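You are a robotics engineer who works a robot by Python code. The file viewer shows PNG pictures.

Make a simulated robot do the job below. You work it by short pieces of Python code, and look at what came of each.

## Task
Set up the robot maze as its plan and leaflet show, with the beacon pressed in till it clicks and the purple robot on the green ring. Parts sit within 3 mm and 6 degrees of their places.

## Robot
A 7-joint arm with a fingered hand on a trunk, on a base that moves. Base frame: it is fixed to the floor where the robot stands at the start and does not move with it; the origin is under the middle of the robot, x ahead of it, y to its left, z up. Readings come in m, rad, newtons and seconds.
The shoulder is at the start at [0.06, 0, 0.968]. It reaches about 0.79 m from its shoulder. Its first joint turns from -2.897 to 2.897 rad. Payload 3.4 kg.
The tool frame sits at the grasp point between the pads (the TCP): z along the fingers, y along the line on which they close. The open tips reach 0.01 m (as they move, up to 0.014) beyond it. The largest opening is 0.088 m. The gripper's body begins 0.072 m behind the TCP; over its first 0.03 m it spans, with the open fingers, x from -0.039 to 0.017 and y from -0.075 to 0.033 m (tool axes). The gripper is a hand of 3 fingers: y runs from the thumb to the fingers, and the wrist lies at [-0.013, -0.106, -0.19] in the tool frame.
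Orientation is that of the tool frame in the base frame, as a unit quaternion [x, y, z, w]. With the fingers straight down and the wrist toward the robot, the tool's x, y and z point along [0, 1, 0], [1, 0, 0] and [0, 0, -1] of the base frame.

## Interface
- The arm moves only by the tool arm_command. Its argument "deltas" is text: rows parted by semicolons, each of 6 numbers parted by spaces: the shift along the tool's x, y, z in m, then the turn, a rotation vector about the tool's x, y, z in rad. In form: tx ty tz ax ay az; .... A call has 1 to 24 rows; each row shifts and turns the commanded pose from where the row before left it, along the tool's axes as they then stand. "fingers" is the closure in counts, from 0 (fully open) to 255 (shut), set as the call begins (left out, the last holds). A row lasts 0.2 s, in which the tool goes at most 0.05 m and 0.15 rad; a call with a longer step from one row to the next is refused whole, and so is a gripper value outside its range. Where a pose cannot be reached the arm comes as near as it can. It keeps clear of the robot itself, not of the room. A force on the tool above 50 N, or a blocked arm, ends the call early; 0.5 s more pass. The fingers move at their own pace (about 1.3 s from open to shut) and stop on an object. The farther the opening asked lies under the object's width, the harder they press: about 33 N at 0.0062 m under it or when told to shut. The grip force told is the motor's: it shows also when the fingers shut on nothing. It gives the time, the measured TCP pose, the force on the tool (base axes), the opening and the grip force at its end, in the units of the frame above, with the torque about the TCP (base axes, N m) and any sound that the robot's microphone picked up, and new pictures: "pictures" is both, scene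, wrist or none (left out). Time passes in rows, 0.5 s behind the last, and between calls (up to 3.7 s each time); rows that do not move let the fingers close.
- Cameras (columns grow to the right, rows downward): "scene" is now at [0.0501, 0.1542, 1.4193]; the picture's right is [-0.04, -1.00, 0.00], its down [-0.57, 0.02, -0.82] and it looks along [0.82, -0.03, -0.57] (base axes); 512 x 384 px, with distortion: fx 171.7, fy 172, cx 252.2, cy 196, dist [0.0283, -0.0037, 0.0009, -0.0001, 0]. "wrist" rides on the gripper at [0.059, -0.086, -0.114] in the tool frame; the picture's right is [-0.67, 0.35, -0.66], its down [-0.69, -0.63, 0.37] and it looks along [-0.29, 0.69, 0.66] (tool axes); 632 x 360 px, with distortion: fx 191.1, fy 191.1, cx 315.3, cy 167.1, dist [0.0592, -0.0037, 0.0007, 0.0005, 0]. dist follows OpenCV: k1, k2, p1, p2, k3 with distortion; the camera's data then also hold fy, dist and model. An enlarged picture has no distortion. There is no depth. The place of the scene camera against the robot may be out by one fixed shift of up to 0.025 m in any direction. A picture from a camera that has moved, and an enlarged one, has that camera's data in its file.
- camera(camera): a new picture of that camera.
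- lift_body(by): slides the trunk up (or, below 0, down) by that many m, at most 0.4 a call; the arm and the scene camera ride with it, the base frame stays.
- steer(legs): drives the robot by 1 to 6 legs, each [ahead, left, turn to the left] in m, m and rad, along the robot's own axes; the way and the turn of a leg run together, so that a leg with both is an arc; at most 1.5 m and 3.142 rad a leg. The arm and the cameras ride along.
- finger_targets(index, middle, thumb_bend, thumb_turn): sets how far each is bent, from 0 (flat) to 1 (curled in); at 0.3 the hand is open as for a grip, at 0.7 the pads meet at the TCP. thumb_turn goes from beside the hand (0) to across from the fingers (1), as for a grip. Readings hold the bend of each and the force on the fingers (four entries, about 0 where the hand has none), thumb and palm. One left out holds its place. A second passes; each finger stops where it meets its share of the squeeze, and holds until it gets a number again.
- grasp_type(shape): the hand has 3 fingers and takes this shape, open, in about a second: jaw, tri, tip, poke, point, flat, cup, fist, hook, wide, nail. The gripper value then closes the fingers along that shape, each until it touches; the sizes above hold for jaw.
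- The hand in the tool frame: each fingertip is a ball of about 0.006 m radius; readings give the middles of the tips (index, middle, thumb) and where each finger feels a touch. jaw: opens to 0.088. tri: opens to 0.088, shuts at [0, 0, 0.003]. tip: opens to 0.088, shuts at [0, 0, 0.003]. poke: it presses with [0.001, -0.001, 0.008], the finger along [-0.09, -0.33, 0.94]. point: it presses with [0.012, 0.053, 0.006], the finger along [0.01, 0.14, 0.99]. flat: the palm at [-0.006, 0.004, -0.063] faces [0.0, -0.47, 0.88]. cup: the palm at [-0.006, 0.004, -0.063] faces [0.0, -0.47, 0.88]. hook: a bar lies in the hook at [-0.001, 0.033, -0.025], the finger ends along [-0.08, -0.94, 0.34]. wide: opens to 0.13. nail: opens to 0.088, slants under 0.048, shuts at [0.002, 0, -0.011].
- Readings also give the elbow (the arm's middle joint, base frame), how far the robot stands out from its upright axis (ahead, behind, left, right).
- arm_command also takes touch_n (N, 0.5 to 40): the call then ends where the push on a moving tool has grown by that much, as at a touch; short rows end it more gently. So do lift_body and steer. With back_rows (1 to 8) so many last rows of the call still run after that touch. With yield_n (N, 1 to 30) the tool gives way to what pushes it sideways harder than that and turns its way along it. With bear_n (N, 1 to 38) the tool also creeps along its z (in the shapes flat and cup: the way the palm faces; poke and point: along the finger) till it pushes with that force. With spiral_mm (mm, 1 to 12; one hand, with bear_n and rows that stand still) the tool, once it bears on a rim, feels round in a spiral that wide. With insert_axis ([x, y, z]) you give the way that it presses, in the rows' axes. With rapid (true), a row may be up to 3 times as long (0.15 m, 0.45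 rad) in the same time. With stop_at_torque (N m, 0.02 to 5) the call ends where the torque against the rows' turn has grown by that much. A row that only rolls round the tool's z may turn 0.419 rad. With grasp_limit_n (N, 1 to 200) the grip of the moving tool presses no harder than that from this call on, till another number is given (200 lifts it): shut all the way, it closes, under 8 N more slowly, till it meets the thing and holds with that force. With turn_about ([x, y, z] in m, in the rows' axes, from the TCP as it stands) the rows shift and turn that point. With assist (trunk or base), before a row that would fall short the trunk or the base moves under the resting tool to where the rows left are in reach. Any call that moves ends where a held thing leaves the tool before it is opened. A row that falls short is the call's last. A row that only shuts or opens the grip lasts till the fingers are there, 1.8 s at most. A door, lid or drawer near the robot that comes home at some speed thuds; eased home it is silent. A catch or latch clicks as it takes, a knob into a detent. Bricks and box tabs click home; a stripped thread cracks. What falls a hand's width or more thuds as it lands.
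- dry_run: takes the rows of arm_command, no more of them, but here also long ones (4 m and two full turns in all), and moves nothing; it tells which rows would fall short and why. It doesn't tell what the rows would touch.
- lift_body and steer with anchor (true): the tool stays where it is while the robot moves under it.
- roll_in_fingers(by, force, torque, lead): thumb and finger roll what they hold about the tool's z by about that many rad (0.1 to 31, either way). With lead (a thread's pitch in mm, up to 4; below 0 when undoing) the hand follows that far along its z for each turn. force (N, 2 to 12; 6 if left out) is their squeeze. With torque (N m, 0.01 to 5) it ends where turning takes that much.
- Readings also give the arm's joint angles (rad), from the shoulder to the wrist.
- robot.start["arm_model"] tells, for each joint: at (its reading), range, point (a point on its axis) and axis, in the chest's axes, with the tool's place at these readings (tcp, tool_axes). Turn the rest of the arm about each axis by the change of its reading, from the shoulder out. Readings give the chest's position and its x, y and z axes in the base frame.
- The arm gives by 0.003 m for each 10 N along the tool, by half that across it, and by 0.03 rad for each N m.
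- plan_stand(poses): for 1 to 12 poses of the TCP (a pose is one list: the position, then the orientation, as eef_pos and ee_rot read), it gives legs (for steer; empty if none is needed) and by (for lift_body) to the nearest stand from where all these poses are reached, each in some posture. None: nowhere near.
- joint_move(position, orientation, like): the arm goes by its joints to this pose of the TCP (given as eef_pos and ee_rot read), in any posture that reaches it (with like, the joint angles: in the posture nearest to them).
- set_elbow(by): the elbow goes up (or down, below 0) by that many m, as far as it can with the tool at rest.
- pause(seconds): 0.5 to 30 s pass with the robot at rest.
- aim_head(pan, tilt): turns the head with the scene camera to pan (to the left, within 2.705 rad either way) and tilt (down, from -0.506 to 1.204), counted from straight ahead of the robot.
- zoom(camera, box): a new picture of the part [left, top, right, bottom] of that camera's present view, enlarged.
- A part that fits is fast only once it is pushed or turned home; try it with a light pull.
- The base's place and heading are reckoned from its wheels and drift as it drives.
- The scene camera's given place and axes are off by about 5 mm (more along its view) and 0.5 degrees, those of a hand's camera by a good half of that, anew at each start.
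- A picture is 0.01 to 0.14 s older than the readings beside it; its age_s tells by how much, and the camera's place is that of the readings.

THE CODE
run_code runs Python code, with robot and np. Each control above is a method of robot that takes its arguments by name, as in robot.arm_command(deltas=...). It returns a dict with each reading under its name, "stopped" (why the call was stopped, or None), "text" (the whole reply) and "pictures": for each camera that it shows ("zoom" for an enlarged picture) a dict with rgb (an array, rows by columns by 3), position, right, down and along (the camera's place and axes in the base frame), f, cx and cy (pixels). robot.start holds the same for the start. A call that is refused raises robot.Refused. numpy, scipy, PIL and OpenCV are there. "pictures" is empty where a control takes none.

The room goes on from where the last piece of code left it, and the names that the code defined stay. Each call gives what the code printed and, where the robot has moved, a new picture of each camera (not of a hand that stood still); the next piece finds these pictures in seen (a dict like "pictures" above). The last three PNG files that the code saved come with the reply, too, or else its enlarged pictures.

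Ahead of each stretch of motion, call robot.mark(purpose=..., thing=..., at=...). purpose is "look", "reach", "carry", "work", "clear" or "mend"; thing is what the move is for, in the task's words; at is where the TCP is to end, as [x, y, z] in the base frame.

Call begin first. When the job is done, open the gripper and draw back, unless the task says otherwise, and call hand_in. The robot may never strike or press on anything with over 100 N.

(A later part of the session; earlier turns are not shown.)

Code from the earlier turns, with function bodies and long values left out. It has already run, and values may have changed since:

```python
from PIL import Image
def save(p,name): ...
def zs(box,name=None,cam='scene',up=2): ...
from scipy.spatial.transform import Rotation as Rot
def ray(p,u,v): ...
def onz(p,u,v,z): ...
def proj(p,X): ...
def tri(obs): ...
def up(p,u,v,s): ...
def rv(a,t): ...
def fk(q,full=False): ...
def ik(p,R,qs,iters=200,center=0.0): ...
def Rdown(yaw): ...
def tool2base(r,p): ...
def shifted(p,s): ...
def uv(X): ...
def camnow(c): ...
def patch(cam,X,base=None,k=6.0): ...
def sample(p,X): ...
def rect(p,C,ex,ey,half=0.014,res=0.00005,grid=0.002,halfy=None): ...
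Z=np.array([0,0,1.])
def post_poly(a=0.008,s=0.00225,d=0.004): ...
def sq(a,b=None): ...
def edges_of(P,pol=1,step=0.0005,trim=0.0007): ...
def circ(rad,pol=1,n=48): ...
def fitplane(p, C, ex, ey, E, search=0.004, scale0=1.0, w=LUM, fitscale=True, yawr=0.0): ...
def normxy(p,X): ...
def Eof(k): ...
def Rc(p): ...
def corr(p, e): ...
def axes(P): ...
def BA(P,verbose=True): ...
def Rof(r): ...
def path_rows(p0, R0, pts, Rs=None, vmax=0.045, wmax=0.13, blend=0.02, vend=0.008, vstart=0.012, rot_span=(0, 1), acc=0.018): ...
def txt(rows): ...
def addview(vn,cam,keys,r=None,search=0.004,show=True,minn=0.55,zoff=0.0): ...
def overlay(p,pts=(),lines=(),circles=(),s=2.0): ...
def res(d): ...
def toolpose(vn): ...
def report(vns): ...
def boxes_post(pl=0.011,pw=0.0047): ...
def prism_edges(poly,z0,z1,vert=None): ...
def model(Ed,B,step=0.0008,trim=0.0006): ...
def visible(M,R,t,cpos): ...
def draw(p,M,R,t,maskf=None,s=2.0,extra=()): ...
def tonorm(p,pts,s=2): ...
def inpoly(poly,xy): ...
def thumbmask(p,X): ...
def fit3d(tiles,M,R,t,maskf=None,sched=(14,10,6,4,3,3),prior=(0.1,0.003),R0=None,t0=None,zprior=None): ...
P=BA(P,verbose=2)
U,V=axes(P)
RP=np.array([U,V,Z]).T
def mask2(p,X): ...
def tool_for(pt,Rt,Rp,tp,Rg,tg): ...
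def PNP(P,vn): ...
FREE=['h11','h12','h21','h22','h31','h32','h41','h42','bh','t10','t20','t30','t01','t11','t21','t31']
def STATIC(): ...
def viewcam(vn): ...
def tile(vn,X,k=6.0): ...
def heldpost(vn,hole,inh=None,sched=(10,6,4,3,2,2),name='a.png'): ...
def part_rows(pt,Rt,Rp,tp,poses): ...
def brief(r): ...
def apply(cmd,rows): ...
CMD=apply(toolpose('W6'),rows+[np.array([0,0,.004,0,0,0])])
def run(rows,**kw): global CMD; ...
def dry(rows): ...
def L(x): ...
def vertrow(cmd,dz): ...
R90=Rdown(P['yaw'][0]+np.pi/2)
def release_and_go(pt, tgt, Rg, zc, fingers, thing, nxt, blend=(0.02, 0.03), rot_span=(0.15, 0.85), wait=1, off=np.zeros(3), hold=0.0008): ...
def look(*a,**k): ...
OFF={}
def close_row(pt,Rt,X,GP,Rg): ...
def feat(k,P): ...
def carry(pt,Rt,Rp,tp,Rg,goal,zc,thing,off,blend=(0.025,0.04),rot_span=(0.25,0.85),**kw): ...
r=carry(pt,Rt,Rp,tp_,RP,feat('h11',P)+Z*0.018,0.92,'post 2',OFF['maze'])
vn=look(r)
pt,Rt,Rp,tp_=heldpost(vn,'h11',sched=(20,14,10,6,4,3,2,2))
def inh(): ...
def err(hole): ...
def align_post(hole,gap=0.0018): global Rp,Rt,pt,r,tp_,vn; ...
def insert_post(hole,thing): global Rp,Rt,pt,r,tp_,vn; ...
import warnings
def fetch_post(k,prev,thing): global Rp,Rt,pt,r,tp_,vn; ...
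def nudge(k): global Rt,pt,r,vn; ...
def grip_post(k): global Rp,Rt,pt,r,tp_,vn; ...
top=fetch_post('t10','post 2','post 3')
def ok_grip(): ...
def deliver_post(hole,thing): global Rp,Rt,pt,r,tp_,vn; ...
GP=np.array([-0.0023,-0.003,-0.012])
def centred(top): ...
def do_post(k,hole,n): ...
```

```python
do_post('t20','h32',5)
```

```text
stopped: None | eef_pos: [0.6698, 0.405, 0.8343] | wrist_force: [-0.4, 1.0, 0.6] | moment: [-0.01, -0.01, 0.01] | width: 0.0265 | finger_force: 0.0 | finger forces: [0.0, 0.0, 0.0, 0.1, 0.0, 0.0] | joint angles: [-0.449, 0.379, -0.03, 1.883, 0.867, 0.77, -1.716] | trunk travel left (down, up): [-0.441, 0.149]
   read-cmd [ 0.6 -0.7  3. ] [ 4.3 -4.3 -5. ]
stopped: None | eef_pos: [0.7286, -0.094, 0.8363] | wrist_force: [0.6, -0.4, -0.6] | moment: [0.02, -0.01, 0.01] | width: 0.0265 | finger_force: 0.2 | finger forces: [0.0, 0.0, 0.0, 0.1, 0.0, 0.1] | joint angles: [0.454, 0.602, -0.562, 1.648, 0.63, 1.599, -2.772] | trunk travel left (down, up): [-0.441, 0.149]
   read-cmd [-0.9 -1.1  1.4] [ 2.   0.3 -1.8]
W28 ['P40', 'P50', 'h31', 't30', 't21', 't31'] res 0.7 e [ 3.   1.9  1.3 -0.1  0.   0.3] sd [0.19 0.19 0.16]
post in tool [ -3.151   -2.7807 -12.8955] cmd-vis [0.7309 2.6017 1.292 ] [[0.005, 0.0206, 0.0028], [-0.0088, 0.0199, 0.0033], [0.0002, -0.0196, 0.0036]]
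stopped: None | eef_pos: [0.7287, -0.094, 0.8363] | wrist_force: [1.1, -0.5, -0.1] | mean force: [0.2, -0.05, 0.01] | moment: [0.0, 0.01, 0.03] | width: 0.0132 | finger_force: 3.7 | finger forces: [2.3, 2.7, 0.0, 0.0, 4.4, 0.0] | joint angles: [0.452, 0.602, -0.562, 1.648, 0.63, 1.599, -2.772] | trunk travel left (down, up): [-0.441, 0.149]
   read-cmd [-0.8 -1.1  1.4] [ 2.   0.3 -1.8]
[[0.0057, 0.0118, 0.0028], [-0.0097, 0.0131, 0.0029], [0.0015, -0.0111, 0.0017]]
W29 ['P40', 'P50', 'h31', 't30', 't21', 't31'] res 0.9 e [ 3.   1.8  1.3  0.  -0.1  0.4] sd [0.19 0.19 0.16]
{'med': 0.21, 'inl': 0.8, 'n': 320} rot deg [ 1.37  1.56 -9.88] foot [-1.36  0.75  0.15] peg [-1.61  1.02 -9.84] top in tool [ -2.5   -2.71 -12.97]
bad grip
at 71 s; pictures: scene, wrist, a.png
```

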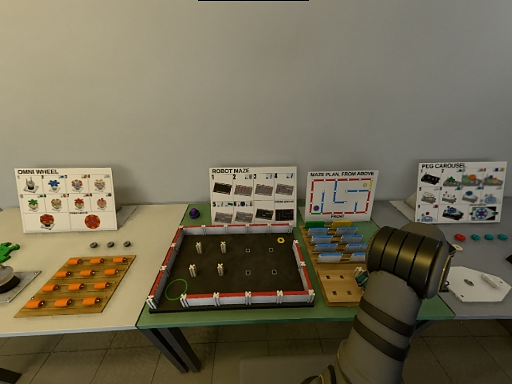

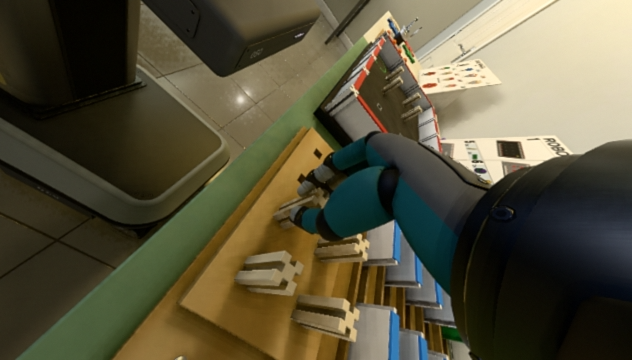

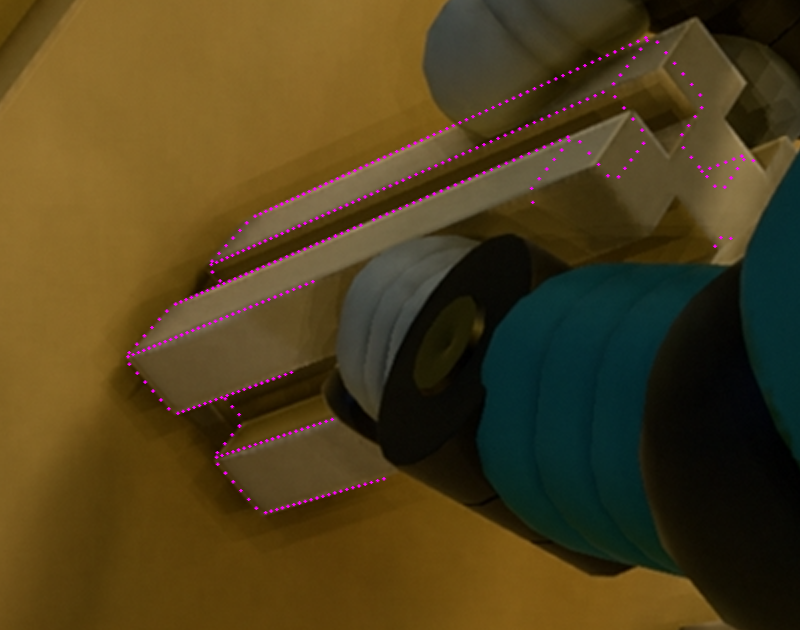

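```python
GP=np.array([-0.0018,-0.003,-0.012])
def centred(top):return -0.0025<top[0]<-0.0012 and abs(top[1]-GP[1])<0.0025
def regrip_open(k,thing):
    global pt,Rt,Rp,tp_,r,vn
    row=close_row(pt,Rt,feat(k,P),GP,R90);row[3:]=0;row[2]=0
    robot.mark(purpose='mend',thing=thing,at=L(feat(k,P)-R90@GP))
    r=run([np.zeros(6),row],fingers=180);vn=look(r);pt,Rt=toolpose(vn)
    pt,Rt,Rp,tp_=heldpost(vn,'f_'+k,inh=(Rt.T@RP,Rt.T@(feat('f_'+k,P)-pt)),sched=(20,14,10,6,4,3,2,2));print(r['fingertips'])
    return Rt.T@(tp_+0.036*Rp[:,2]+0.014*Z-pt)
top=regrip_open('t20','post 5');print(top)
if centred(top):
    grip_post('t20')
    if ok_grip():print('RESULT',deliver_post('h32','post 5'))
```

```text
stopped: None | eef_pos: [0.7303, -0.0933, 0.8347] | wrist_force: [1.1, -0.3, -0.3] | moment: [-0.02, -0.01, -0.01] | width: 0.0271 | finger_force: 0.1 | finger forces: [0.0, 0.1, 0.0, 0.0, 0.0, 0.0] | joint angles: [0.45, 0.604, -0.56, 1.644, 0.632, 1.597, -2.766] | trunk travel left (down, up): [-0.441, 0.149]
   read-cmd [-0.4 -0.9 -0.2] [ 2.   0.3 -1.8]
W30 ['P10', 'P20', 'P30', 'P40', 'P50', 'h31', 't30', 't21', 't31'] res 0.7 e [ 0.4  2.   0.4 -0.3  0.6 -0.4] sd [0.18 0.14 0.14]
{'med': 0.11, 'inl': 0.93, 'n': 380} rot deg [ 0.05  0.35 -9.57] foot [-0.69  0.11 -0.19] peg [ -0.76   0.12 -10.19] top in tool [ -1.13  -3.36 -12.95]
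[[0.0054, 0.0178, 0.003], [-0.01, 0.0181, 0.0025], [0.0002, -0.0196, 0.002]]
[-0.0011 -0.0033 -0.0129]
at 72 s; pictures: scene, wrist, a.png
```

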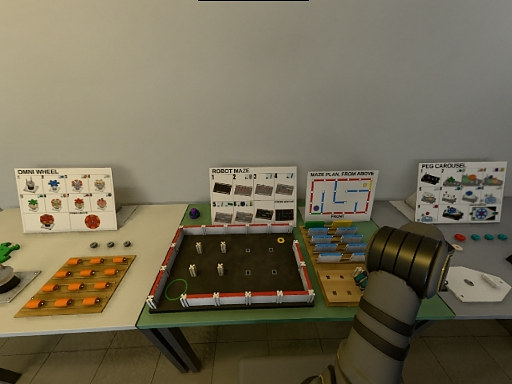

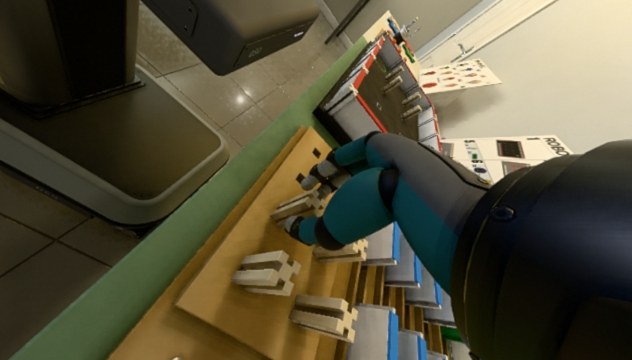

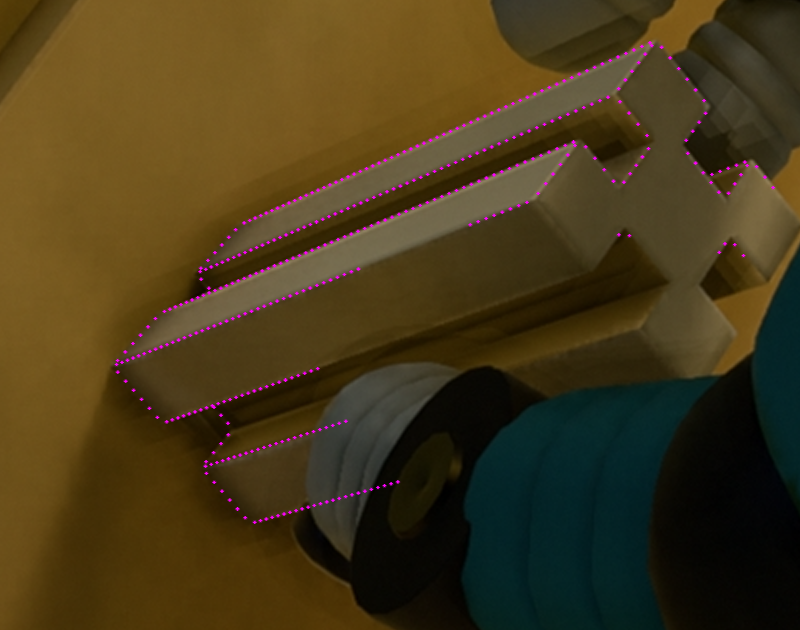

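```python
Rg=Rdown(P['yaw'][0]+np.pi/2+np.radians(-9))
row=close_row(pt,Rt,tp_+0.05*Rp[:,2],GP+[0,0,-0.001],Rg)
r=run([row/2,row/2]);vn=look(r);pt,Rt=toolpose(vn)
pt,Rt,Rp,tp_=heldpost(vn,'f_t20',inh=(Rt.T@Rp,Rt.T@(tp_-pt)),sched=(6,4,3,2,2))
top=Rt.T@(tp_+0.05*Rp[:,2]-pt);print(top,np.degrees(Rot.from_matrix(Rt@R90.T).as_rotvec()))
def grip_post(k,Rp0=None):
    global pt,Rt,Rp,tp_,r,vn
    r=run([np.zeros(6)],fingers=255,grasp_limit_n=6);print(r['fingertips'])
    vn=look(r);pt,Rt=toolpose(vn)
    pt,Rt,Rp,tp_=heldpost(vn,'f_'+k,inh=(Rt.T@(RP if Rp0 is None else Rp0),Rt.T@(feat('f_'+k,P)-pt)),sched=(24,20,14,10,6,4,3,2,2))
def ok_grip():
    a=np.degrees(Rot.from_matrix(Rt.T@Rp@(R90.T@RP).T).as_rotvec());ff=r['finger forces'];print('in hand',a)
    return abs(a[2])<6.5 and ff[0]>1 and ff[1]>0.6
if centred(top):
    grip_post('t20',Rp);print(ok_grip())
```

```text
stopped: None | eef_pos: [0.7303, -0.095, 0.836] | wrist_force: [-0.6, 0.1, -0.4] | moment: [-0.01, -0.01, 0.0] | width: 0.0271 | finger_force: 0.0 | finger forces: [0.0, 0.0, 0.0, 0.0, 0.0, 0.0] | joint angles: [0.433, 0.586, -0.613, 1.691, 0.709, 1.564, -2.695] | trunk travel left (down, up): [-0.441, 0.149]
   read-cmd [-0.2 -2.4  1.2] [6.8 0.9 2.7]
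W31 ['P20', 'P30', 'P40', 'P50', 'P51', 'h31', 'h32', 't30', 't31'] res 1.1 e [-0.1  2.3  2.6  0.   1.  -0.4] sd [0.13 0.16 0.14]
{'med': 0.08, 'inl': 0.91, 'n': 358} rot deg [ 0.16  0.34 -9.49] foot [-0.71  0.24 -0.2 ] peg [ -0.76   0.27 -10.2 ] top in tool [ -1.67  -2.21 -12.84]
[-0.0017 -0.0022 -0.0128] [ 0.209   0.004  -8.7465]
stopped: None | eef_pos: [0.73, -0.0949, 0.8362] | wrist_force: [-0.4, 0.8, 0.7] | mean force: [-0.29, 0.36, 0.4] | moment: [0.02, 0.02, 0.01] | width: 0.0108 | finger_force: 5.0 | finger forces: [1.3, 2.6, 0.0, 0.1, 4.9, 0.0] | joint angles: [0.433, 0.586, -0.613, 1.691, 0.709, 1.566, -2.695] | trunk travel left (down, up): [-0.441, 0.149]
   read-cmd [-0.5 -2.3  1.4] [6.8 0.9 4.7]
[[0.0048, 0.0103, 0.0034], [-0.0085, 0.0093, 0.0018], [-0.0006, -0.0124, 0.0021]]
W32 ['P20', 'P30', 'P40', 'P50', 'P51', 'h31', 'h32', 't30', 't31'] res 1.1 e [-0.3  2.5  2.2 -0.1  0.9 -0.6] sd [0.13 0.16 0.14]
{'med': 0.09, 'inl': 0.88, 'n': 353} rot deg [  0.42   2.84 -10.51] foot [-0.06 -0.02  0.21] peg [-0.54  0.1  -9.78] top in tool [ -1.82  -5.12 -12.98]
in hand [-2.6248 -0.1607  1.8391]
True
at 75 s; pictures: scene, wrist, a.png
```

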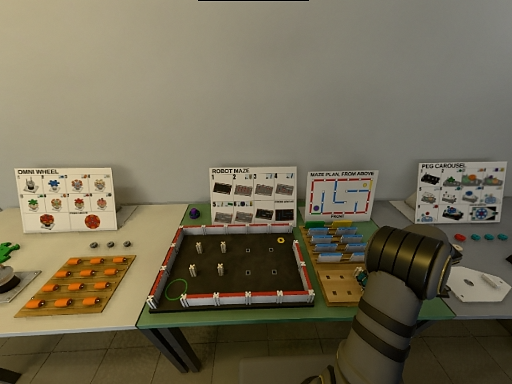

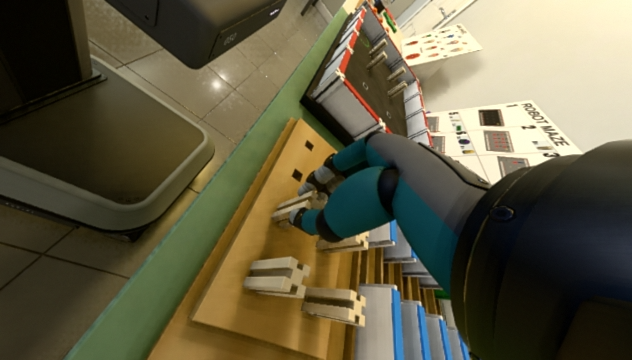

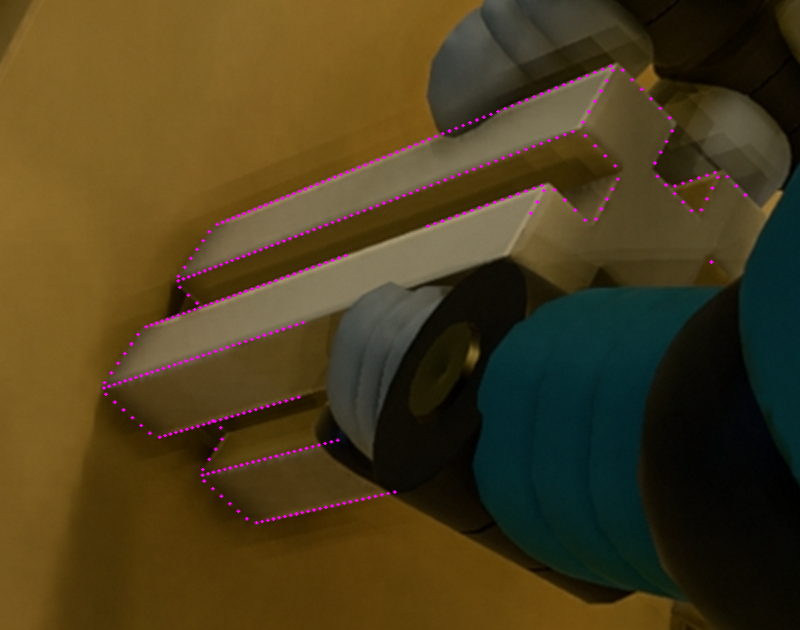

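```python
def deliver_post(hole,thing):
    global pt,Rt,Rp,tp_,r,vn
    I=inh();Rn=Rt@R90.T@RP
    Rm=Rot.from_rotvec(0.6*Rot.from_matrix(Rp@Rn.T).as_rotvec()).as_matrix()@Rn;g=tp_+0.036*Rp[:,2]
    r=carry(pt,Rt,Rm,g-0.036*Rm[:,2],RP,feat(hole,P)+Z*0.017,0.92,thing,OFF['maze'])
    vn=look(r);pt,Rt,Rp,tp_=heldpost(vn,hole,inh=I,sched=(24,20,14,10,6,4,3,2,2));print('cmd-vis',(CMD[0]-pt)*1000)
    OFF['maze']=0.5*OFF['maze']+0.5*(CMD[0]-pt)
    e,a=err(hole)
    if np.abs(a).max()>8 or np.abs(e[:2]).max()>0.006 or INFO['inl']<0.8:return False
    if np.abs(e[:2]).max()>0.0008 or np.abs(a).max()>1.5:
        align_post(hole);e,a=err(hole)
    if np.abs(e[:2]).max()<0.0012 and np.abs(a).max()<2:
        insert_post(hole,thing);FREE.remove(hole);e,a=err(hole)
        return abs(e[2]+0.01)<0.0007 and np.abs(e[:2]).max()<0.001 and np.abs(a).max()<3
    return False
_fit3d=fit3d
def fit3d(*a,**k):
    global INFO
    o=_fit3d(*a,**k);INFO=o[2];return o
print('RESULT',deliver_post('h32','post 5'))
```

```text
stopped: None | eef_pos: [0.7923, 0.3363, 0.8515] | wrist_force: [0.1, 0.0, 0.9] | moment: [0.01, -0.03, 0.02] | width: 0.0088 | finger_force: 6.3 | finger forces: [2.1, 3.0, 0.0, 0.0, 7.0, 0.1] | joint angles: [-0.283, 0.609, -0.208, 1.473, 0.822, 1.155, -1.85] | trunk travel left (down, up): [-0.441, 0.149]
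   read-cmd [-0.4 -1.8  0.8] [1.4 0.4 3.3]
W33 ['P01', 'P03', 'P33', 'h31', 'h32'] res 0.4 e [ 1.4  1.8 -2.  -0.8 -0.6 -0.4] sd [0.21 0.16 0.1 ]
{'med': 0.08, 'inl': 0.88, 'n': 371} rot deg [ 1.19 -0.84 -1.42] foot [ 2.16  0.2  16.49] peg [2.31 0.4  6.49] top in tool [ -1.63  -5.42 -12.87]
cmd-vis [-0.0193  2.6413  0.6266]
stopped: None | eef_pos: [0.7918, 0.3392, 0.8489] | wrist_force: [0.0, -1.0, -0.2] | moment: [0.0, 0.02, 0.0] | width: 0.0088 | finger_force: 6.3 | finger forces: [2.1, 2.9, 0.0, 0.0, 7.0, 0.0] | joint angles: [-0.274, 0.641, -0.199, 1.44, 0.826, 1.183, -1.855] | trunk travel left (down, up): [-0.441, 0.149]
   read-cmd [-0.9 -0.5  2.7] [-4.1 -2.8 -1.6]
W34 ['P01', 'P33', 'h31', 'h32'] res 0.3 e [ 1.2  1.9  2.3  0.3  1.1 -0.8] sd [0.41 0.19 0.1 ]
{'med': 0.08, 'inl': 0.88, 'n': 371} rot deg [ 0.1  -0.28 -0.29] foot [-0.89  0.14 12.38] peg [-0.84  0.16  2.38] top in tool [ -1.67  -5.31 -12.75]
stopped: None | eef_pos: [0.7934, 0.3366, 0.8344] | wrist_force: [0.3, -0.1, 2.9] | moment: [-0.01, -0.01, 0.02] | width: 0.0088 | finger_force: 6.5 | finger forces: [2.3, 3.4, 0.0, 0.2, 7.6, 0.0] | joint angles: [-0.258, 0.663, -0.187, 1.45, 0.84, 1.168, -1.894] | trunk travel left (down, up): [-0.441, 0.149]
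   read-cmd [ 0.6 -2.1  2.6] [ 1.6 -4.1  1.4]
W35 ['P01', 'P33', 'h31'] res 0.3 e [-0.1 -0.1  0.2 -0.9  0.2 -0.1] sd [0.47 0.22 0.1 ]
{'med': 0.1, 'inl': 0.85, 'n': 367} rot deg [-0.08  0.05  0.18] foot [ 0.21 -0.04 -0.25] peg [  0.2   -0.05 -10.25] top in tool [ -1.74  -5.27 -13.23]
RESULT True
at 82 s; pictures: scene, wrist, a.png
```

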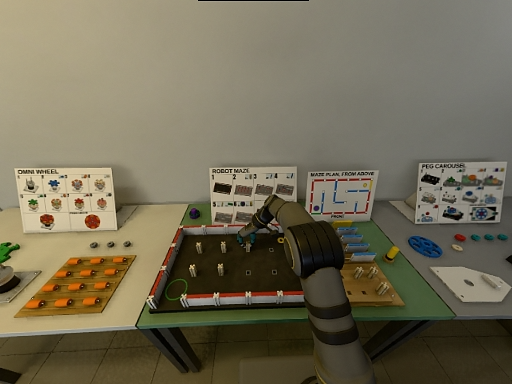

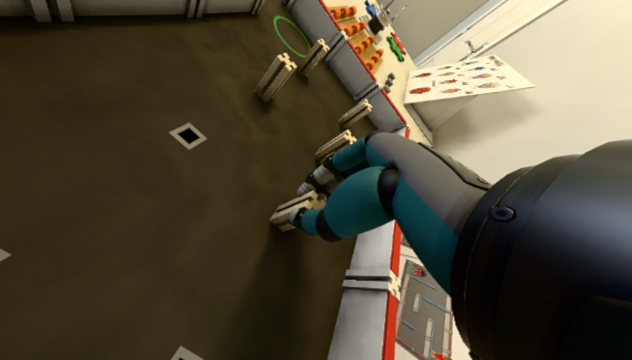

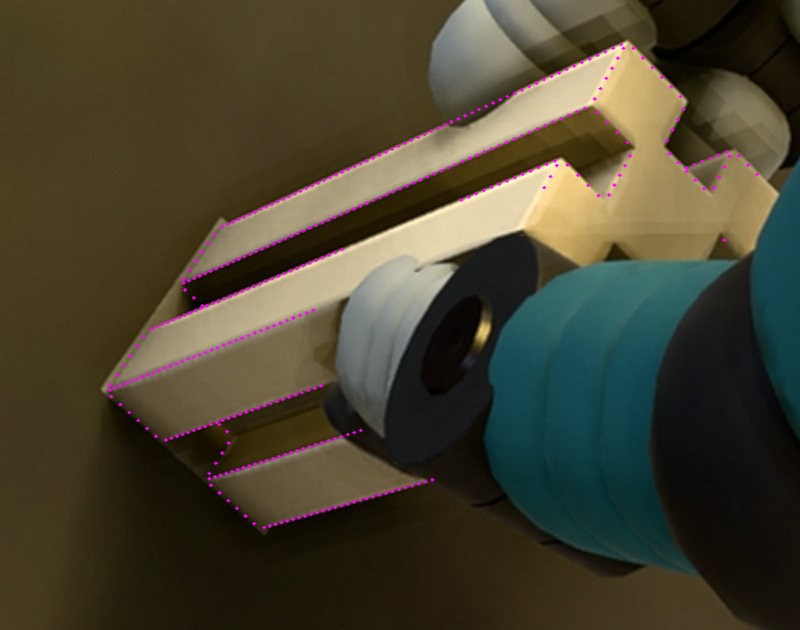

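```python
OFF['tray']=np.array([0.0003,0.0023,0.0006]);GP=np.array([-0.0018,-0.0035,-0.012])
do_post('t21','h31',6)
```

```text
stopped: None | eef_pos: [0.7926, 0.3363, 0.8339] | wrist_force: [-0.2, 0.2, 0.6] | moment: [-0.03, -0.01, 0.04] | width: 0.0273 | finger_force: 0.0 | finger forces: [0.0, 0.1, 0.0, 0.0, 0.0, 0.0] | joint angles: [-0.258, 0.668, -0.187, 1.443, 0.838, 1.173, -1.887] | trunk travel left (down, up): [-0.441, 0.149]
   read-cmd [-0.2 -2.4  1.5] [0.3 3.8 3.3]
stopped: None | eef_pos: [0.7818, -0.0797, 0.8371] | wrist_force: [0.9, -0.2, 0.6] | moment: [-0.02, 0.01, 0.01] | width: 0.0273 | finger_force: 0.1 | finger forces: [0.0, 0.1, 0.1, 0.1, 0.0, 0.0] | joint angles: [0.454, 0.726, -0.503, 1.426, 0.695, 1.655, -2.66] | trunk travel left (down, up): [-0.441, 0.149]
   read-cmd [-1.3 -2.8  2. ] [ 6.2 -1.1  6.2]
W36 ['P30', 'P40', 'P50', 'P51', 'h31', 't30', 't31'] res 0.7 e [ 1.6  0.3  0.4 -1.4 -0.5 -0.7] sd [0.15 0.13 0.15]
post in tool [ -3.8181  -1.2604 -12.4722] cmd-vis [1.6187 4.9511 1.0713] [[0.0051, 0.0189, 0.003], [-0.0089, 0.02, 0.0027], [-0.0008, -0.0209, 0.0037]]
stopped: None | eef_pos: [0.785, -0.0772, 0.8371] | wrist_force: [-0.1, 0.1, 0.1] | moment: [0.01, 0.0, -0.02] | width: 0.0273 | finger_force: 0.1 | finger forces: [0.0, 0.0, 0.1, 0.0, 0.1, 0.0] | joint angles: [0.45, 0.728, -0.499, 1.422, 0.696, 1.653, -2.653] | trunk travel left (down, up): [-0.441, 0.149]
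   read-cmd [ 0.6 -3.   2. ] [ 6.2 -1.1  6.2]
W37 ['P00', 'P10', 'P30', 'P40', 'P50', 'P51', 'h31', 't30', 't31'] res 0.7 e [ 0.9  2.   0.3 -0.7  0.7  0.1] sd [0.14 0.11 0.12]
post in tool [ -0.8585  -3.153  -12.7024]
not centred
at 88 s; pictures: scene, wrist, a.png
```

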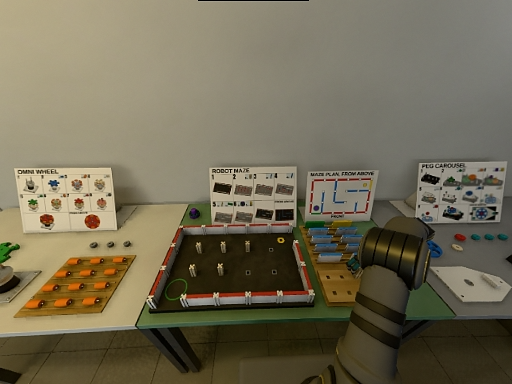

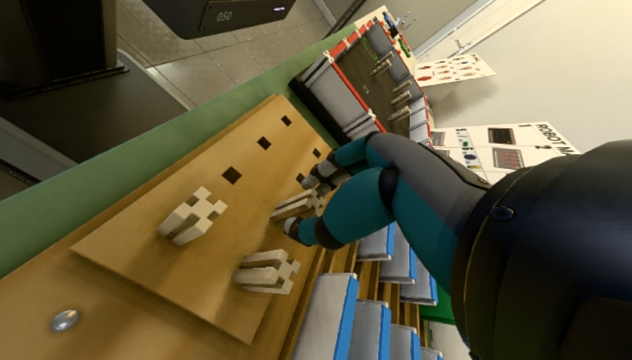

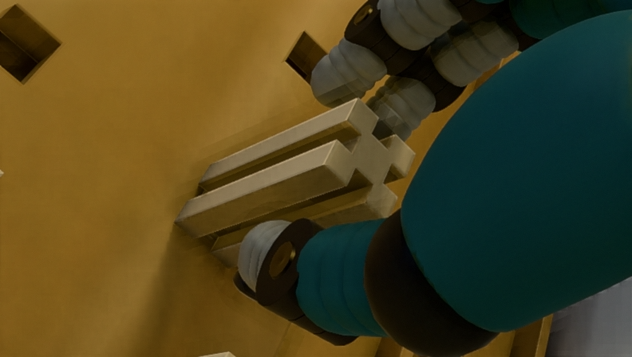

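```python
def nudge(k,gain=0.7):
    global pt,Rt,r,vn
    row=close_row(pt,Rt,feat(k,P),GP,R90)*gain;row[3:]=0;row[2]=0
    r=run([row]);vn=look(r);pt,Rt=toolpose(vn);top=Rt.T@(feat(k,P)-pt);print('post in tool',top*1000);return top
def finish_post(k,hole,n,top):
    if not centred(top):print('not centred');zs([250,165,355,250],'a.png',cam='wrist',up=1);return False
    grip_post(k)
    if not ok_grip():print('bad grip');return False
    ok=deliver_post(hole,f'post {n}');print('RESULT',ok);return ok
top=nudge('t21');finish_post('t21','h31',6,top)
```

```text
stopped: None | eef_pos: [0.7835, -0.0779, 0.8358] | wrist_force: [0.3, -0.6, 0.9] | moment: [0.01, 0.01, 0.02] | width: 0.0273 | finger_force: 0.2 | finger forces: [0.0, 0.1, 0.1, 0.0, 0.0, 0.0] | joint angles: [0.449, 0.726, -0.499, 1.428, 0.696, 1.649, -2.653] | trunk travel left (down, up): [-0.441, 0.149]
   read-cmd [-0.2 -3.7  0.7] [ 6.2 -1.1  6.2]
W38 ['P01', 'P10', 'P30', 'P40', 'P50', 'P51', 'h31', 't30', 't31'] res 0.6 e [ 0.4  2.3 -0.8 -0.4  1.1 -0. ] sd [0.12 0.11 0.12]
post in tool [ -1.0548  -4.2179 -13.0665]
not centred
at 88 s; pictures: scene, wrist, a.png
```

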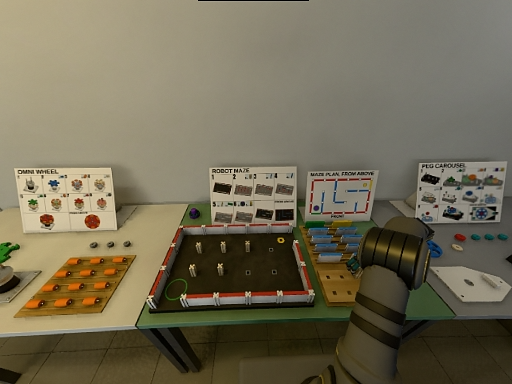

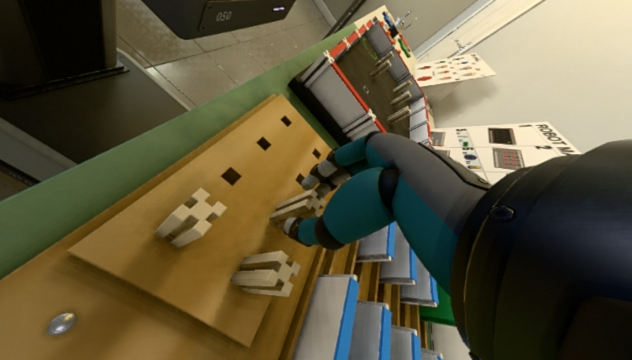

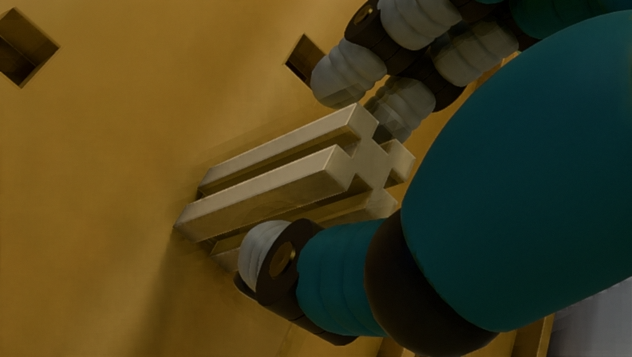

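```python
def centred(top):return -0.0026<top[0]<-0.0009 and abs(top[1]-GP[1])<0.0025
finish_post('t21','h31',6,top)
```

```text
stopped: None | eef_pos: [0.7836, -0.0779, 0.8358] | wrist_force: [-0.3, -0.5, -0.6] | mean force: [0.11, -0.03, -0.14] | moment: [0.0, 0.04, -0.02] | width: 0.0112 | finger_force: 6.0 | finger forces: [2.8, 1.9, 0.0, 0.0, 5.8, 0.0] | joint angles: [0.449, 0.726, -0.499, 1.428, 0.696, 1.649, -2.653] | trunk travel left (down, up): [-0.441, 0.149]
   read-cmd [-0.1 -3.7  0.7] [ 6.2 -1.1  6.2]
[[0.0053, 0.0112, 0.0028], [-0.0097, 0.0092, 0.0036], [-0.0004, -0.0107, 0.0019]]
W39 ['P01', 'P10', 'P30', 'P40', 'P50', 'P51', 'h31', 't30', 't31'] res 0.6 e [ 0.4  2.2 -0.7 -0.4  1.  -0.1] sd [0.12 0.11 0.12]
{'med': 0.09, 'inl': 0.93, 'n': 399} rot deg [-0.19 -1.12 -6.38] foot [-0.11 -0.43  1.11] peg [ 0.08 -0.48 -8.89] top in tool [ -0.76  -3.11 -14.14]
in hand [1.4374 0.2989 6.5861]
bad grip
at 89 s; pictures: scene, wrist, a.png
```

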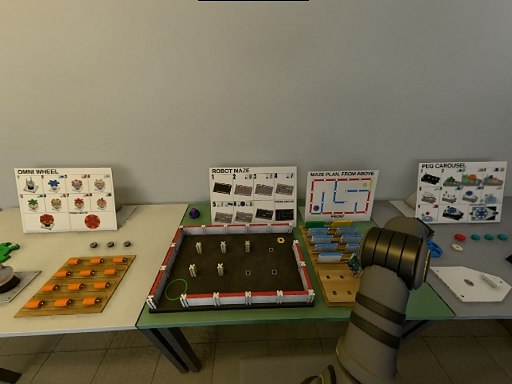

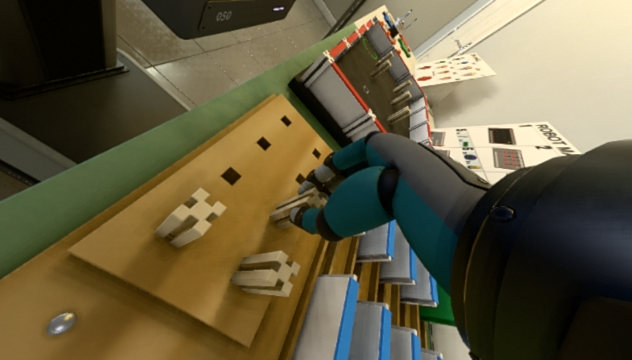

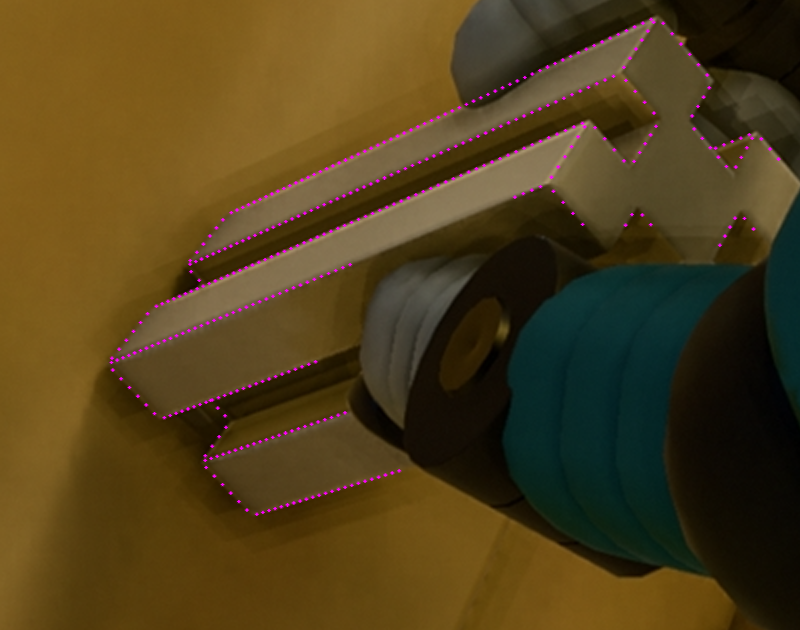

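```python
print('RESULT',deliver_post('h31','post 6'))
```

```text
stopped: None | eef_pos: [0.6952, 0.3083, 0.8522] | wrist_force: [-0.7, 0.1, -0.7] | moment: [-0.04, 0.0, 0.01] | width: 0.0114 | finger_force: 5.9 | finger forces: [2.7, 1.9, 0.1, 0.1, 6.3, 0.0] | joint angles: [-0.281, 0.288, -0.147, 1.967, 0.855, 1.028, -2.004] | trunk travel left (down, up): [-0.441, 0.149]
   read-cmd [-2.8 -1.8  2.3] [2.1 3.4 0. ]
W40 ['P00', 'P01', 'P10', 'P20', 'P30', 'P33', 'h31'] res 0.6 e [ 0.4  1.1  1.1 -0.3  0.3 -0.9] sd [0.19 0.12 0.1 ]
{'med': 0.07, 'inl': 0.92, 'n': 385} rot deg [-0.62 -0.31 -1.84] foot [-0.34 -1.85 17.51] peg [-0.28 -1.95  7.51] top in tool [ -1.23  -3.36 -14.26]
cmd-vis [1.7761 1.9864 0.011 ]
stopped: None | eef_pos: [0.6992, 0.3076, 0.8452] | wrist_force: [0.5, -0.4, -0.1] | moment: [-0.03, 0.01, -0.03] | width: 0.0113 | finger_force: 6.1 | finger forces: [3.4, 1.7, 0.1, 0.0, 6.5, 0.0] | joint angles: [-0.269, 0.311, -0.14, 1.958, 0.862, 1.033, -2.058] | trunk travel left (down, up): [-0.441, 0.149]
   read-cmd [-0.2 -2.3  1. ] [4.1 1.5 4.7]
W41 ['P01', 'P10', 'P20', 'P30', 'h31'] res 0.4 e [-0.8  1.6  1.6 -0.4 -1.4  0.9] sd [0.19 0.21 0.15]
{'med': 0.08, 'inl': 0.92, 'n': 381} rot deg [-0.53  0.91 -0.77] foot [-0.15  0.36 11.64] peg [-0.31  0.27  1.64] top in tool [ -1.47  -3.8  -14.31]
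stopped: None | eef_pos: [0.6981, 0.3088, 0.8344] | wrist_force: [-0.9, 1.0, 1.5] | moment: [-0.02, -0.03, 0.02] | width: 0.0113 | finger_force: 6.2 | finger forces: [3.6, 1.9, 0.0, 0.0, 6.6, 0.0] | joint angles: [-0.272, 0.33, -0.133, 1.969, 0.862, 1.0, -2.08] | trunk travel left (down, up): [-0.441, 0.149]
   read-cmd [-0.5 -1.2  3.9] [ 1.   1.4 -0.7]
W42 ['P00', 'P01', 'P10', 'P20', 'P30'] res 0.5 e [-0.9  1.9  0.2 -0.4  0.4 -0.3] sd [0.32 0.22 0.4 ]
{'med': 0.11, 'inl': 0.9, 'n': 383} rot deg [-0.39 -0.51 -0.27] foot [ 0.27 -0.46 -0.45] peg [  0.36  -0.53 -10.45] top in tool [ -1.6   -3.6  -14.28]
RESULT True
at 95 s; pictures: scene, wrist, a.png
```

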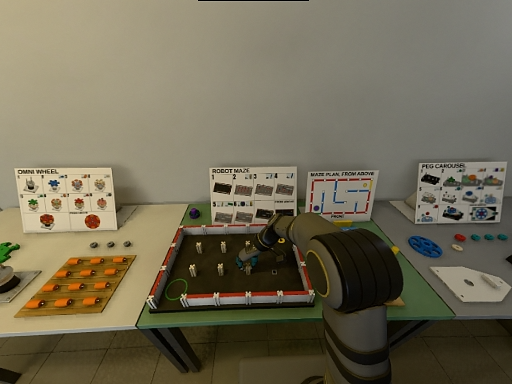

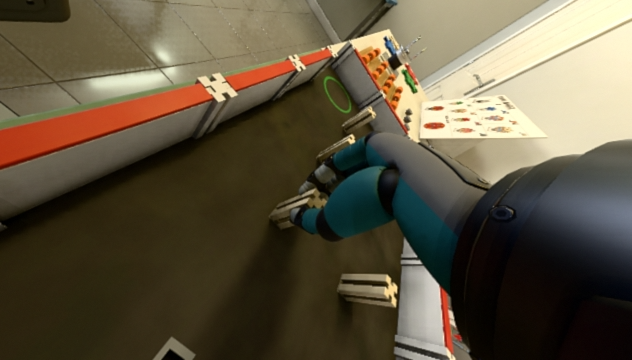

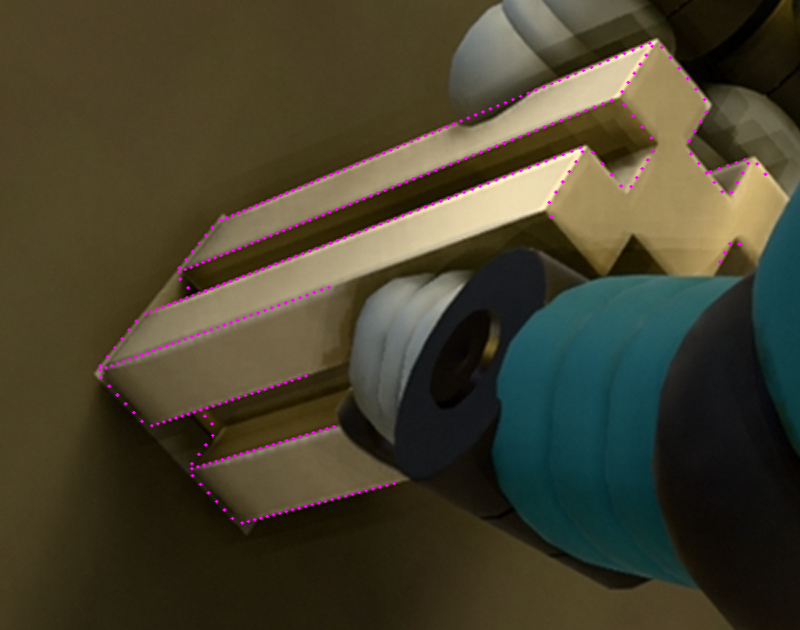

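```python
OFF['tray']=np.array([0.0006,0.0030,0.0008])
def nudge(k,gain=0.75):
    global pt,Rt,r,vn
    row=close_row(pt,Rt,feat(k,P),GP,R90)*gain;row[3:]=0;row[2]=0
    r=run([row]);vn=look(r,keys=STATIC()+[k]);pt,Rt=toolpose(vn);top=Rt.T@(feat(k,P)-pt);print('post in tool',top*1000);return top
def ok_grip():
    a=np.degrees(Rot.from_matrix(Rt.T@Rp@(R90.T@RP).T).as_rotvec());ff=r['finger forces'];ft=r['fingertips'];fl=np.degrees((ft[0][1]-ft[1][1])/0.0145);print('in hand',a,'finger line',fl)
    return abs(a[2])<8 and abs(a[2]-fl)<5 and ff[0]>1 and ff[1]>0.6 and INFO['inl']>0.75
do_post('t30','h42',7)
```

```text
stopped: None | eef_pos: [0.6993, 0.3083, 0.833] | wrist_force: [-0.6, 0.2, -0.3] | moment: [-0.02, -0.01, 0.02] | width: 0.0257 | finger_force: 0.0 | finger forces: [0.0, 0.0, 0.1, 0.0, 0.0, 0.0] | joint angles: [-0.272, 0.333, -0.133, 1.969, 0.862, 0.998, -2.082] | trunk travel left (down, up): [-0.441, 0.149]
   read-cmd [ 0.7 -1.7  1.9] [ 1.   1.4 -0.7]
stopped: None | eef_pos: [0.7446, -0.1411, 0.8351] | wrist_force: [0.5, -0.8, 0.0] | moment: [0.01, -0.01, -0.01] | width: 0.0257 | finger_force: 0.0 | finger forces: [0.0, 0.1, 0.0, 0.1, 0.0, 0.1] | joint angles: [0.607, 0.73, -0.497, 1.415, 0.609, 1.689, -2.784] | trunk travel left (down, up): [-0.441, 0.149]
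   read-cmd [ 0.3 -1.5 -0.2] [-1.7 -2.3  6.2]
W43 ['P30', 'P40', 'P50', 'P51', 't31'] res 0.7 e [ 1.9  1.5  1.1 -1.9 -0.7 -2. ] sd [0.29 0.31 0.35]
post in tool [ -1.4347  -3.4204 -12.8314] cmd-vis [0.2106 2.976  1.6345] [[0.0043, 0.02, 0.0038], [-0.0091, 0.0192, 0.0025], [-0.0002, -0.021, 0.0023]]
stopped: None | eef_pos: [0.745, -0.1412, 0.8358] | wrist_force: [-1.0, -0.2, 0.8] | mean force: [0.12, 0.35, 0.36] | moment: [0.01, 0.02, -0.01] | width: 0.0066 | finger_force: 6.1 | finger forces: [4.9, 1.2, 0.0, 0.1, 5.8, 0.0] | joint angles: [0.607, 0.731, -0.496, 1.412, 0.609, 1.691, -2.782] | trunk travel left (down, up): [-0.441, 0.149]
   read-cmd [ 0.7 -1.6  0.5] [ 0.3 -2.   6.2]
[[0.004, 0.0083, 0.004], [-0.0082, 0.0103, 0.0032], [0.0002, -0.0119, 0.0027]]
W44 ['P10', 'P20', 'P30', 'P40', 'P50', 'P51', 't31'] res 0.7 e [ 0.4  2.   0.5 -1.6 -0.1 -1.3] sd [0.27 0.19 0.25]
{'med': 0.11, 'inl': 0.92, 'n': 367} rot deg [0.13 0.55 4.71] foot [0.43 0.67 0.03] peg [ 0.34  0.69 -9.96] top in tool [ -1.34  -4.28 -12.99]
in hand [-0.5505 -0.0461 -4.5099] finger line -7.902866139735493
stopped: None | eef_pos: [0.8217, 0.2426, 0.8507] | wrist_force: [-0.5, -0.6, -0.6] | moment: [0.03, -0.04, 0.03] | width: 0.006 | finger_force: 5.5 | finger forces: [5.6, 1.4, 0.0, 0.0, 6.9, 0.1] | joint angles: [-0.054, 0.581, -0.197, 1.52, 0.805, 1.23, -1.986] | trunk travel left (down, up): [-0.441, 0.149]
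   read-cmd [-0.8  0.3 -0.1] [-2.2  0.1  3. ]
W45 ['P01', 'P13', 'P43', 'h41', 'h42', 'bh'] res 0.6 e [ 0.7  1.9  1.1 -0.1  0.3 -0.1] sd [0.21 0.14 0.09]
{'med': 0.09, 'inl': 0.87, 'n': 382} rot deg [ 1.39 -1.21  2.1 ] foot [ 0.23  0.21 15.98] peg [0.44 0.46 5.99] top in tool [ -0.2   -4.08 -12.99]
cmd-vis [0.8679 1.4601 1.2499]
stopped: None | eef_pos: [0.822, 0.2412, 0.8479] | wrist_force: [0.5, 0.5, 0.4] | moment: [0.02, 0.03, -0.01] | width: 0.0066 | finger_force: 5.8 | finger forces: [5.4, 1.2, 0.0, 0.0, 6.7, 0.0] | joint angles: [-0.038, 0.597, -0.195, 1.52, 0.831, 1.234, -1.965] | trunk travel left (down, up): [-0.441, 0.149]
   read-cmd [-1.4 -0.8  1.1] [ 4.2  5.4 -2.7]
W46 ['P01', 'P13', 'P43', 'h41', 'bh'] res 0.4 e [ 0.5  0.9  0.6  0.2 -0.1 -0.5] sd [0.22 0.14 0.09]
{'med': 0.09, 'inl': 0.89, 'n': 383} rot deg [-0.09  0.17 -0.44] foot [ 0.53 -0.36 11.77] peg [ 0.5  -0.37  1.77] top in tool [ -0.21  -4.08 -12.98]
stopped: None | eef_pos: [0.8228, 0.2413, 0.8343] | wrist_force: [0.4, 0.6, 2.2] | moment: [0.01, -0.01, -0.01] | width: 0.0076 | finger_force: 5.5 | finger forces: [5.9, 0.8, 0.0, 0.0, 6.6, 0.0] | joint angles: [-0.066, 0.627, -0.23, 1.524, 0.86, 1.227, -2.0] | trunk travel left (down, up): [-0.441, 0.149]
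   read-cmd [-0.8 -1.3  1.3] [ 4.9  5.5 -2.4]
W47 ['P01', 'P03', 'P13', 'P43', 'h41', 'bh'] res 0.7 e [ 0.2  0.8  0.5  0.7  1.  -0.7] sd [0.17 0.13 0.08]
{'med': 0.09, 'inl': 0.86, 'n': 372} rot deg [0.06 0.12 0.17] foot [ 0.14  0.32 -0.28] peg [  0.12   0.33 -10.28] top in tool [ -0.53  -4.21 -13.63]
RESULT True
at 109 s; pictures: scene, wrist, a.png
```

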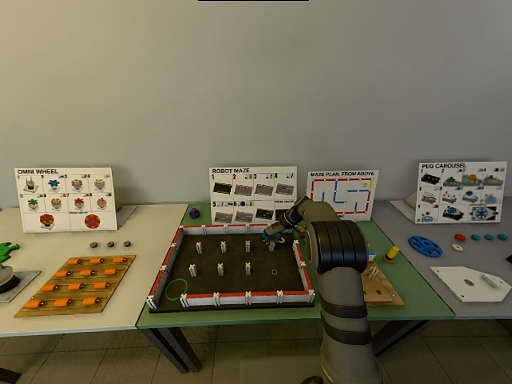

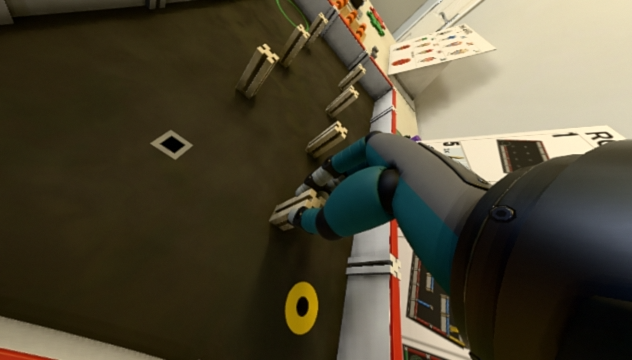

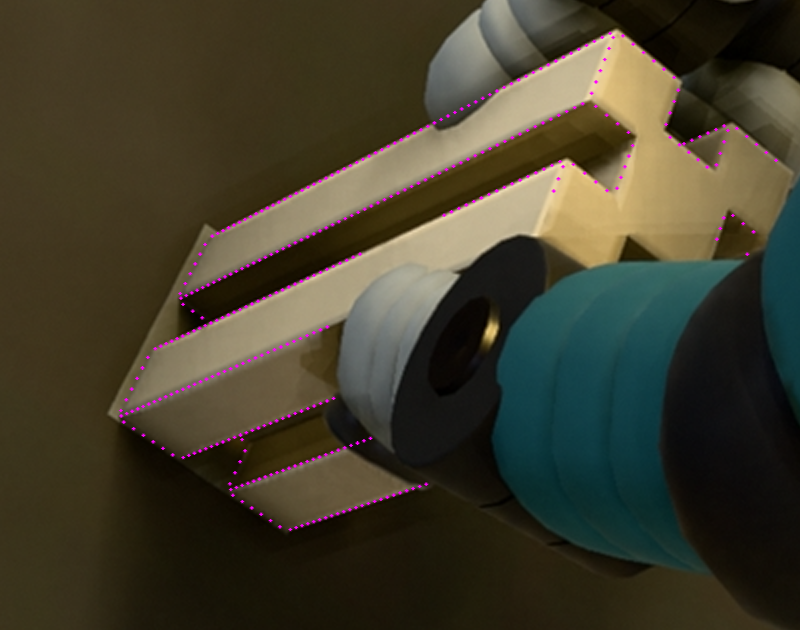

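```python
top=fetch_post('t31','post 7','post 8')
pt,Rt,Rp,tp_=heldpost(vn,'f_t31',inh=(Rt.T@RP,Rt.T@(feat('f_t31',P)-pt)),sched=(14,10,6,4,3,2,2),name=None)
top=Rt.T@(tp_+0.05*Rp[:,2]-pt)
WV=vn
TW=tile(vn,P['O']+0.63*U+0.145*V+0.02*Z,k=2.5);Image.fromarray(TW['rgb']).resize((1264,714),Image.LANCZOS).save('b.png')
if not centred(top):top=nudge('t31')
finish_post('t31','h41',8,top)
```

```text
stopped: None | eef_pos: [0.8226, 0.2421, 0.8337] | wrist_force: [-0.4, 0.0, -0.8] | mean force: [0.3, 0.09, 0.99] | moment: [0.0, 0.01, -0.01] | width: 0.0294 | finger_force: 0.1 | finger forces: [0.0, 0.0, 0.0, 0.0, 0.1, 0.0] | joint angles: [-0.066, 0.627, -0.229, 1.524, 0.86, 1.225, -2.002] | trunk travel left (down, up): [-0.441, 0.149]
   read-cmd [-1.  -0.5  0.7] [ 4.7  7.5 -2.4]
stopped: None | eef_pos: [0.796, -0.1281, 0.8374] | wrist_force: [-0.1, 0.3, -0.4] | moment: [0.03, -0.02, -0.03] | width: 0.0295 | finger_force: 0.0 | finger forces: [0.0, 0.0, 0.0, 0.1, 0.1, 0.0] | joint angles: [0.627, 0.843, -0.403, 1.185, 0.648, 1.738, -2.634] | trunk travel left (down, up): [-0.441, 0.149]
   read-cmd [-1.  -3.7  1.6] [ 0.3 -2.  -1.8]
W48 ['P20', 'P30', 'P40', 'P50', 'P51'] res 0.7 e [ 1.2  1.4 -0.7 -1.1  0.2 -1.5] sd [0.36 0.27 0.55]
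post in tool [ -2.6701  -3.446  -10.7833] cmd-vis [1.1787 3.259  0.0821] [[0.006, 0.0202, 0.0032], [-0.0091, 0.0191, 0.0033], [0.0007, -0.0214, 0.0018]]
{'med': 0.08, 'inl': 0.88, 'n': 341} rot deg [-0.11  0.04  0.03] foot [-0.37  0.19 -0.22] peg [ -0.38   0.17 -10.22] top in tool [ -2.96  -3.11 -10.57]
stopped: None | eef_pos: [0.7963, -0.1267, 0.8367] | wrist_force: [0.4, 0.7, 0.0] | moment: [0.03, -0.04, -0.02] | width: 0.0295 | finger_force: 0.1 | finger forces: [0.1, 0.0, 0.0, 0.1, 0.1, 0.1] | joint angles: [0.627, 0.846, -0.403, 1.18, 0.649, 1.738, -2.632] | trunk travel left (down, up): [-0.441, 0.149]
   read-cmd [-1.3 -2.5  0.9] [ 0.3 -2.  -1.8]
W49 ['P40', 'P50', 'P51'] res 0.5 e [ 2.   0.9  0.4  0.   0.4 -1.5] sd [0.56 0.46 0.61]
post in tool [ -1.9967  -2.9413 -11.2274]
stopped: None | eef_pos: [0.7964, -0.1267, 0.8367] | wrist_force: [0.4, -0.1, -0.5] | mean force: [-0.14, -0.16, 0.13] | moment: [0.01, -0.02, -0.02] | width: 0.0134 | finger_force: 6.4 | finger forces: [1.7, 0.6, 0.0, 0.0, 2.8, 0.0] | joint angles: [0.627, 0.846, -0.403, 1.18, 0.649, 1.738, -2.632] | trunk travel left (down, up): [-0.441, 0.149]
   read-cmd [-1.2 -2.5  0.9] [ 0.3 -2.  -1.8]
[[0.0055, 0.0101, 0.0026], [-0.0093, 0.0102, 0.0028], [0.0, -0.0123, 0.0018]]
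W50 ['P40', 'P50', 'P51'] res 0.5 e [ 1.9  1.   0.5 -0.   0.5 -1.5] sd [0.56 0.46 0.61]
{'med': 0.09, 'inl': 0.93, 'n': 383} rot deg [ 1.13  1.05 -3.05] foot [ 0.69 -0.14  0.6 ] peg [ 0.51  0.06 -9.4 ] top in tool [ -0.84  -4.46 -11.71]
in hand [-1.0262 -1.0112  2.9123] finger line -0.39514330698677913
bad grip
at 115 s; pictures: scene, wrist, b.png, a.png
```

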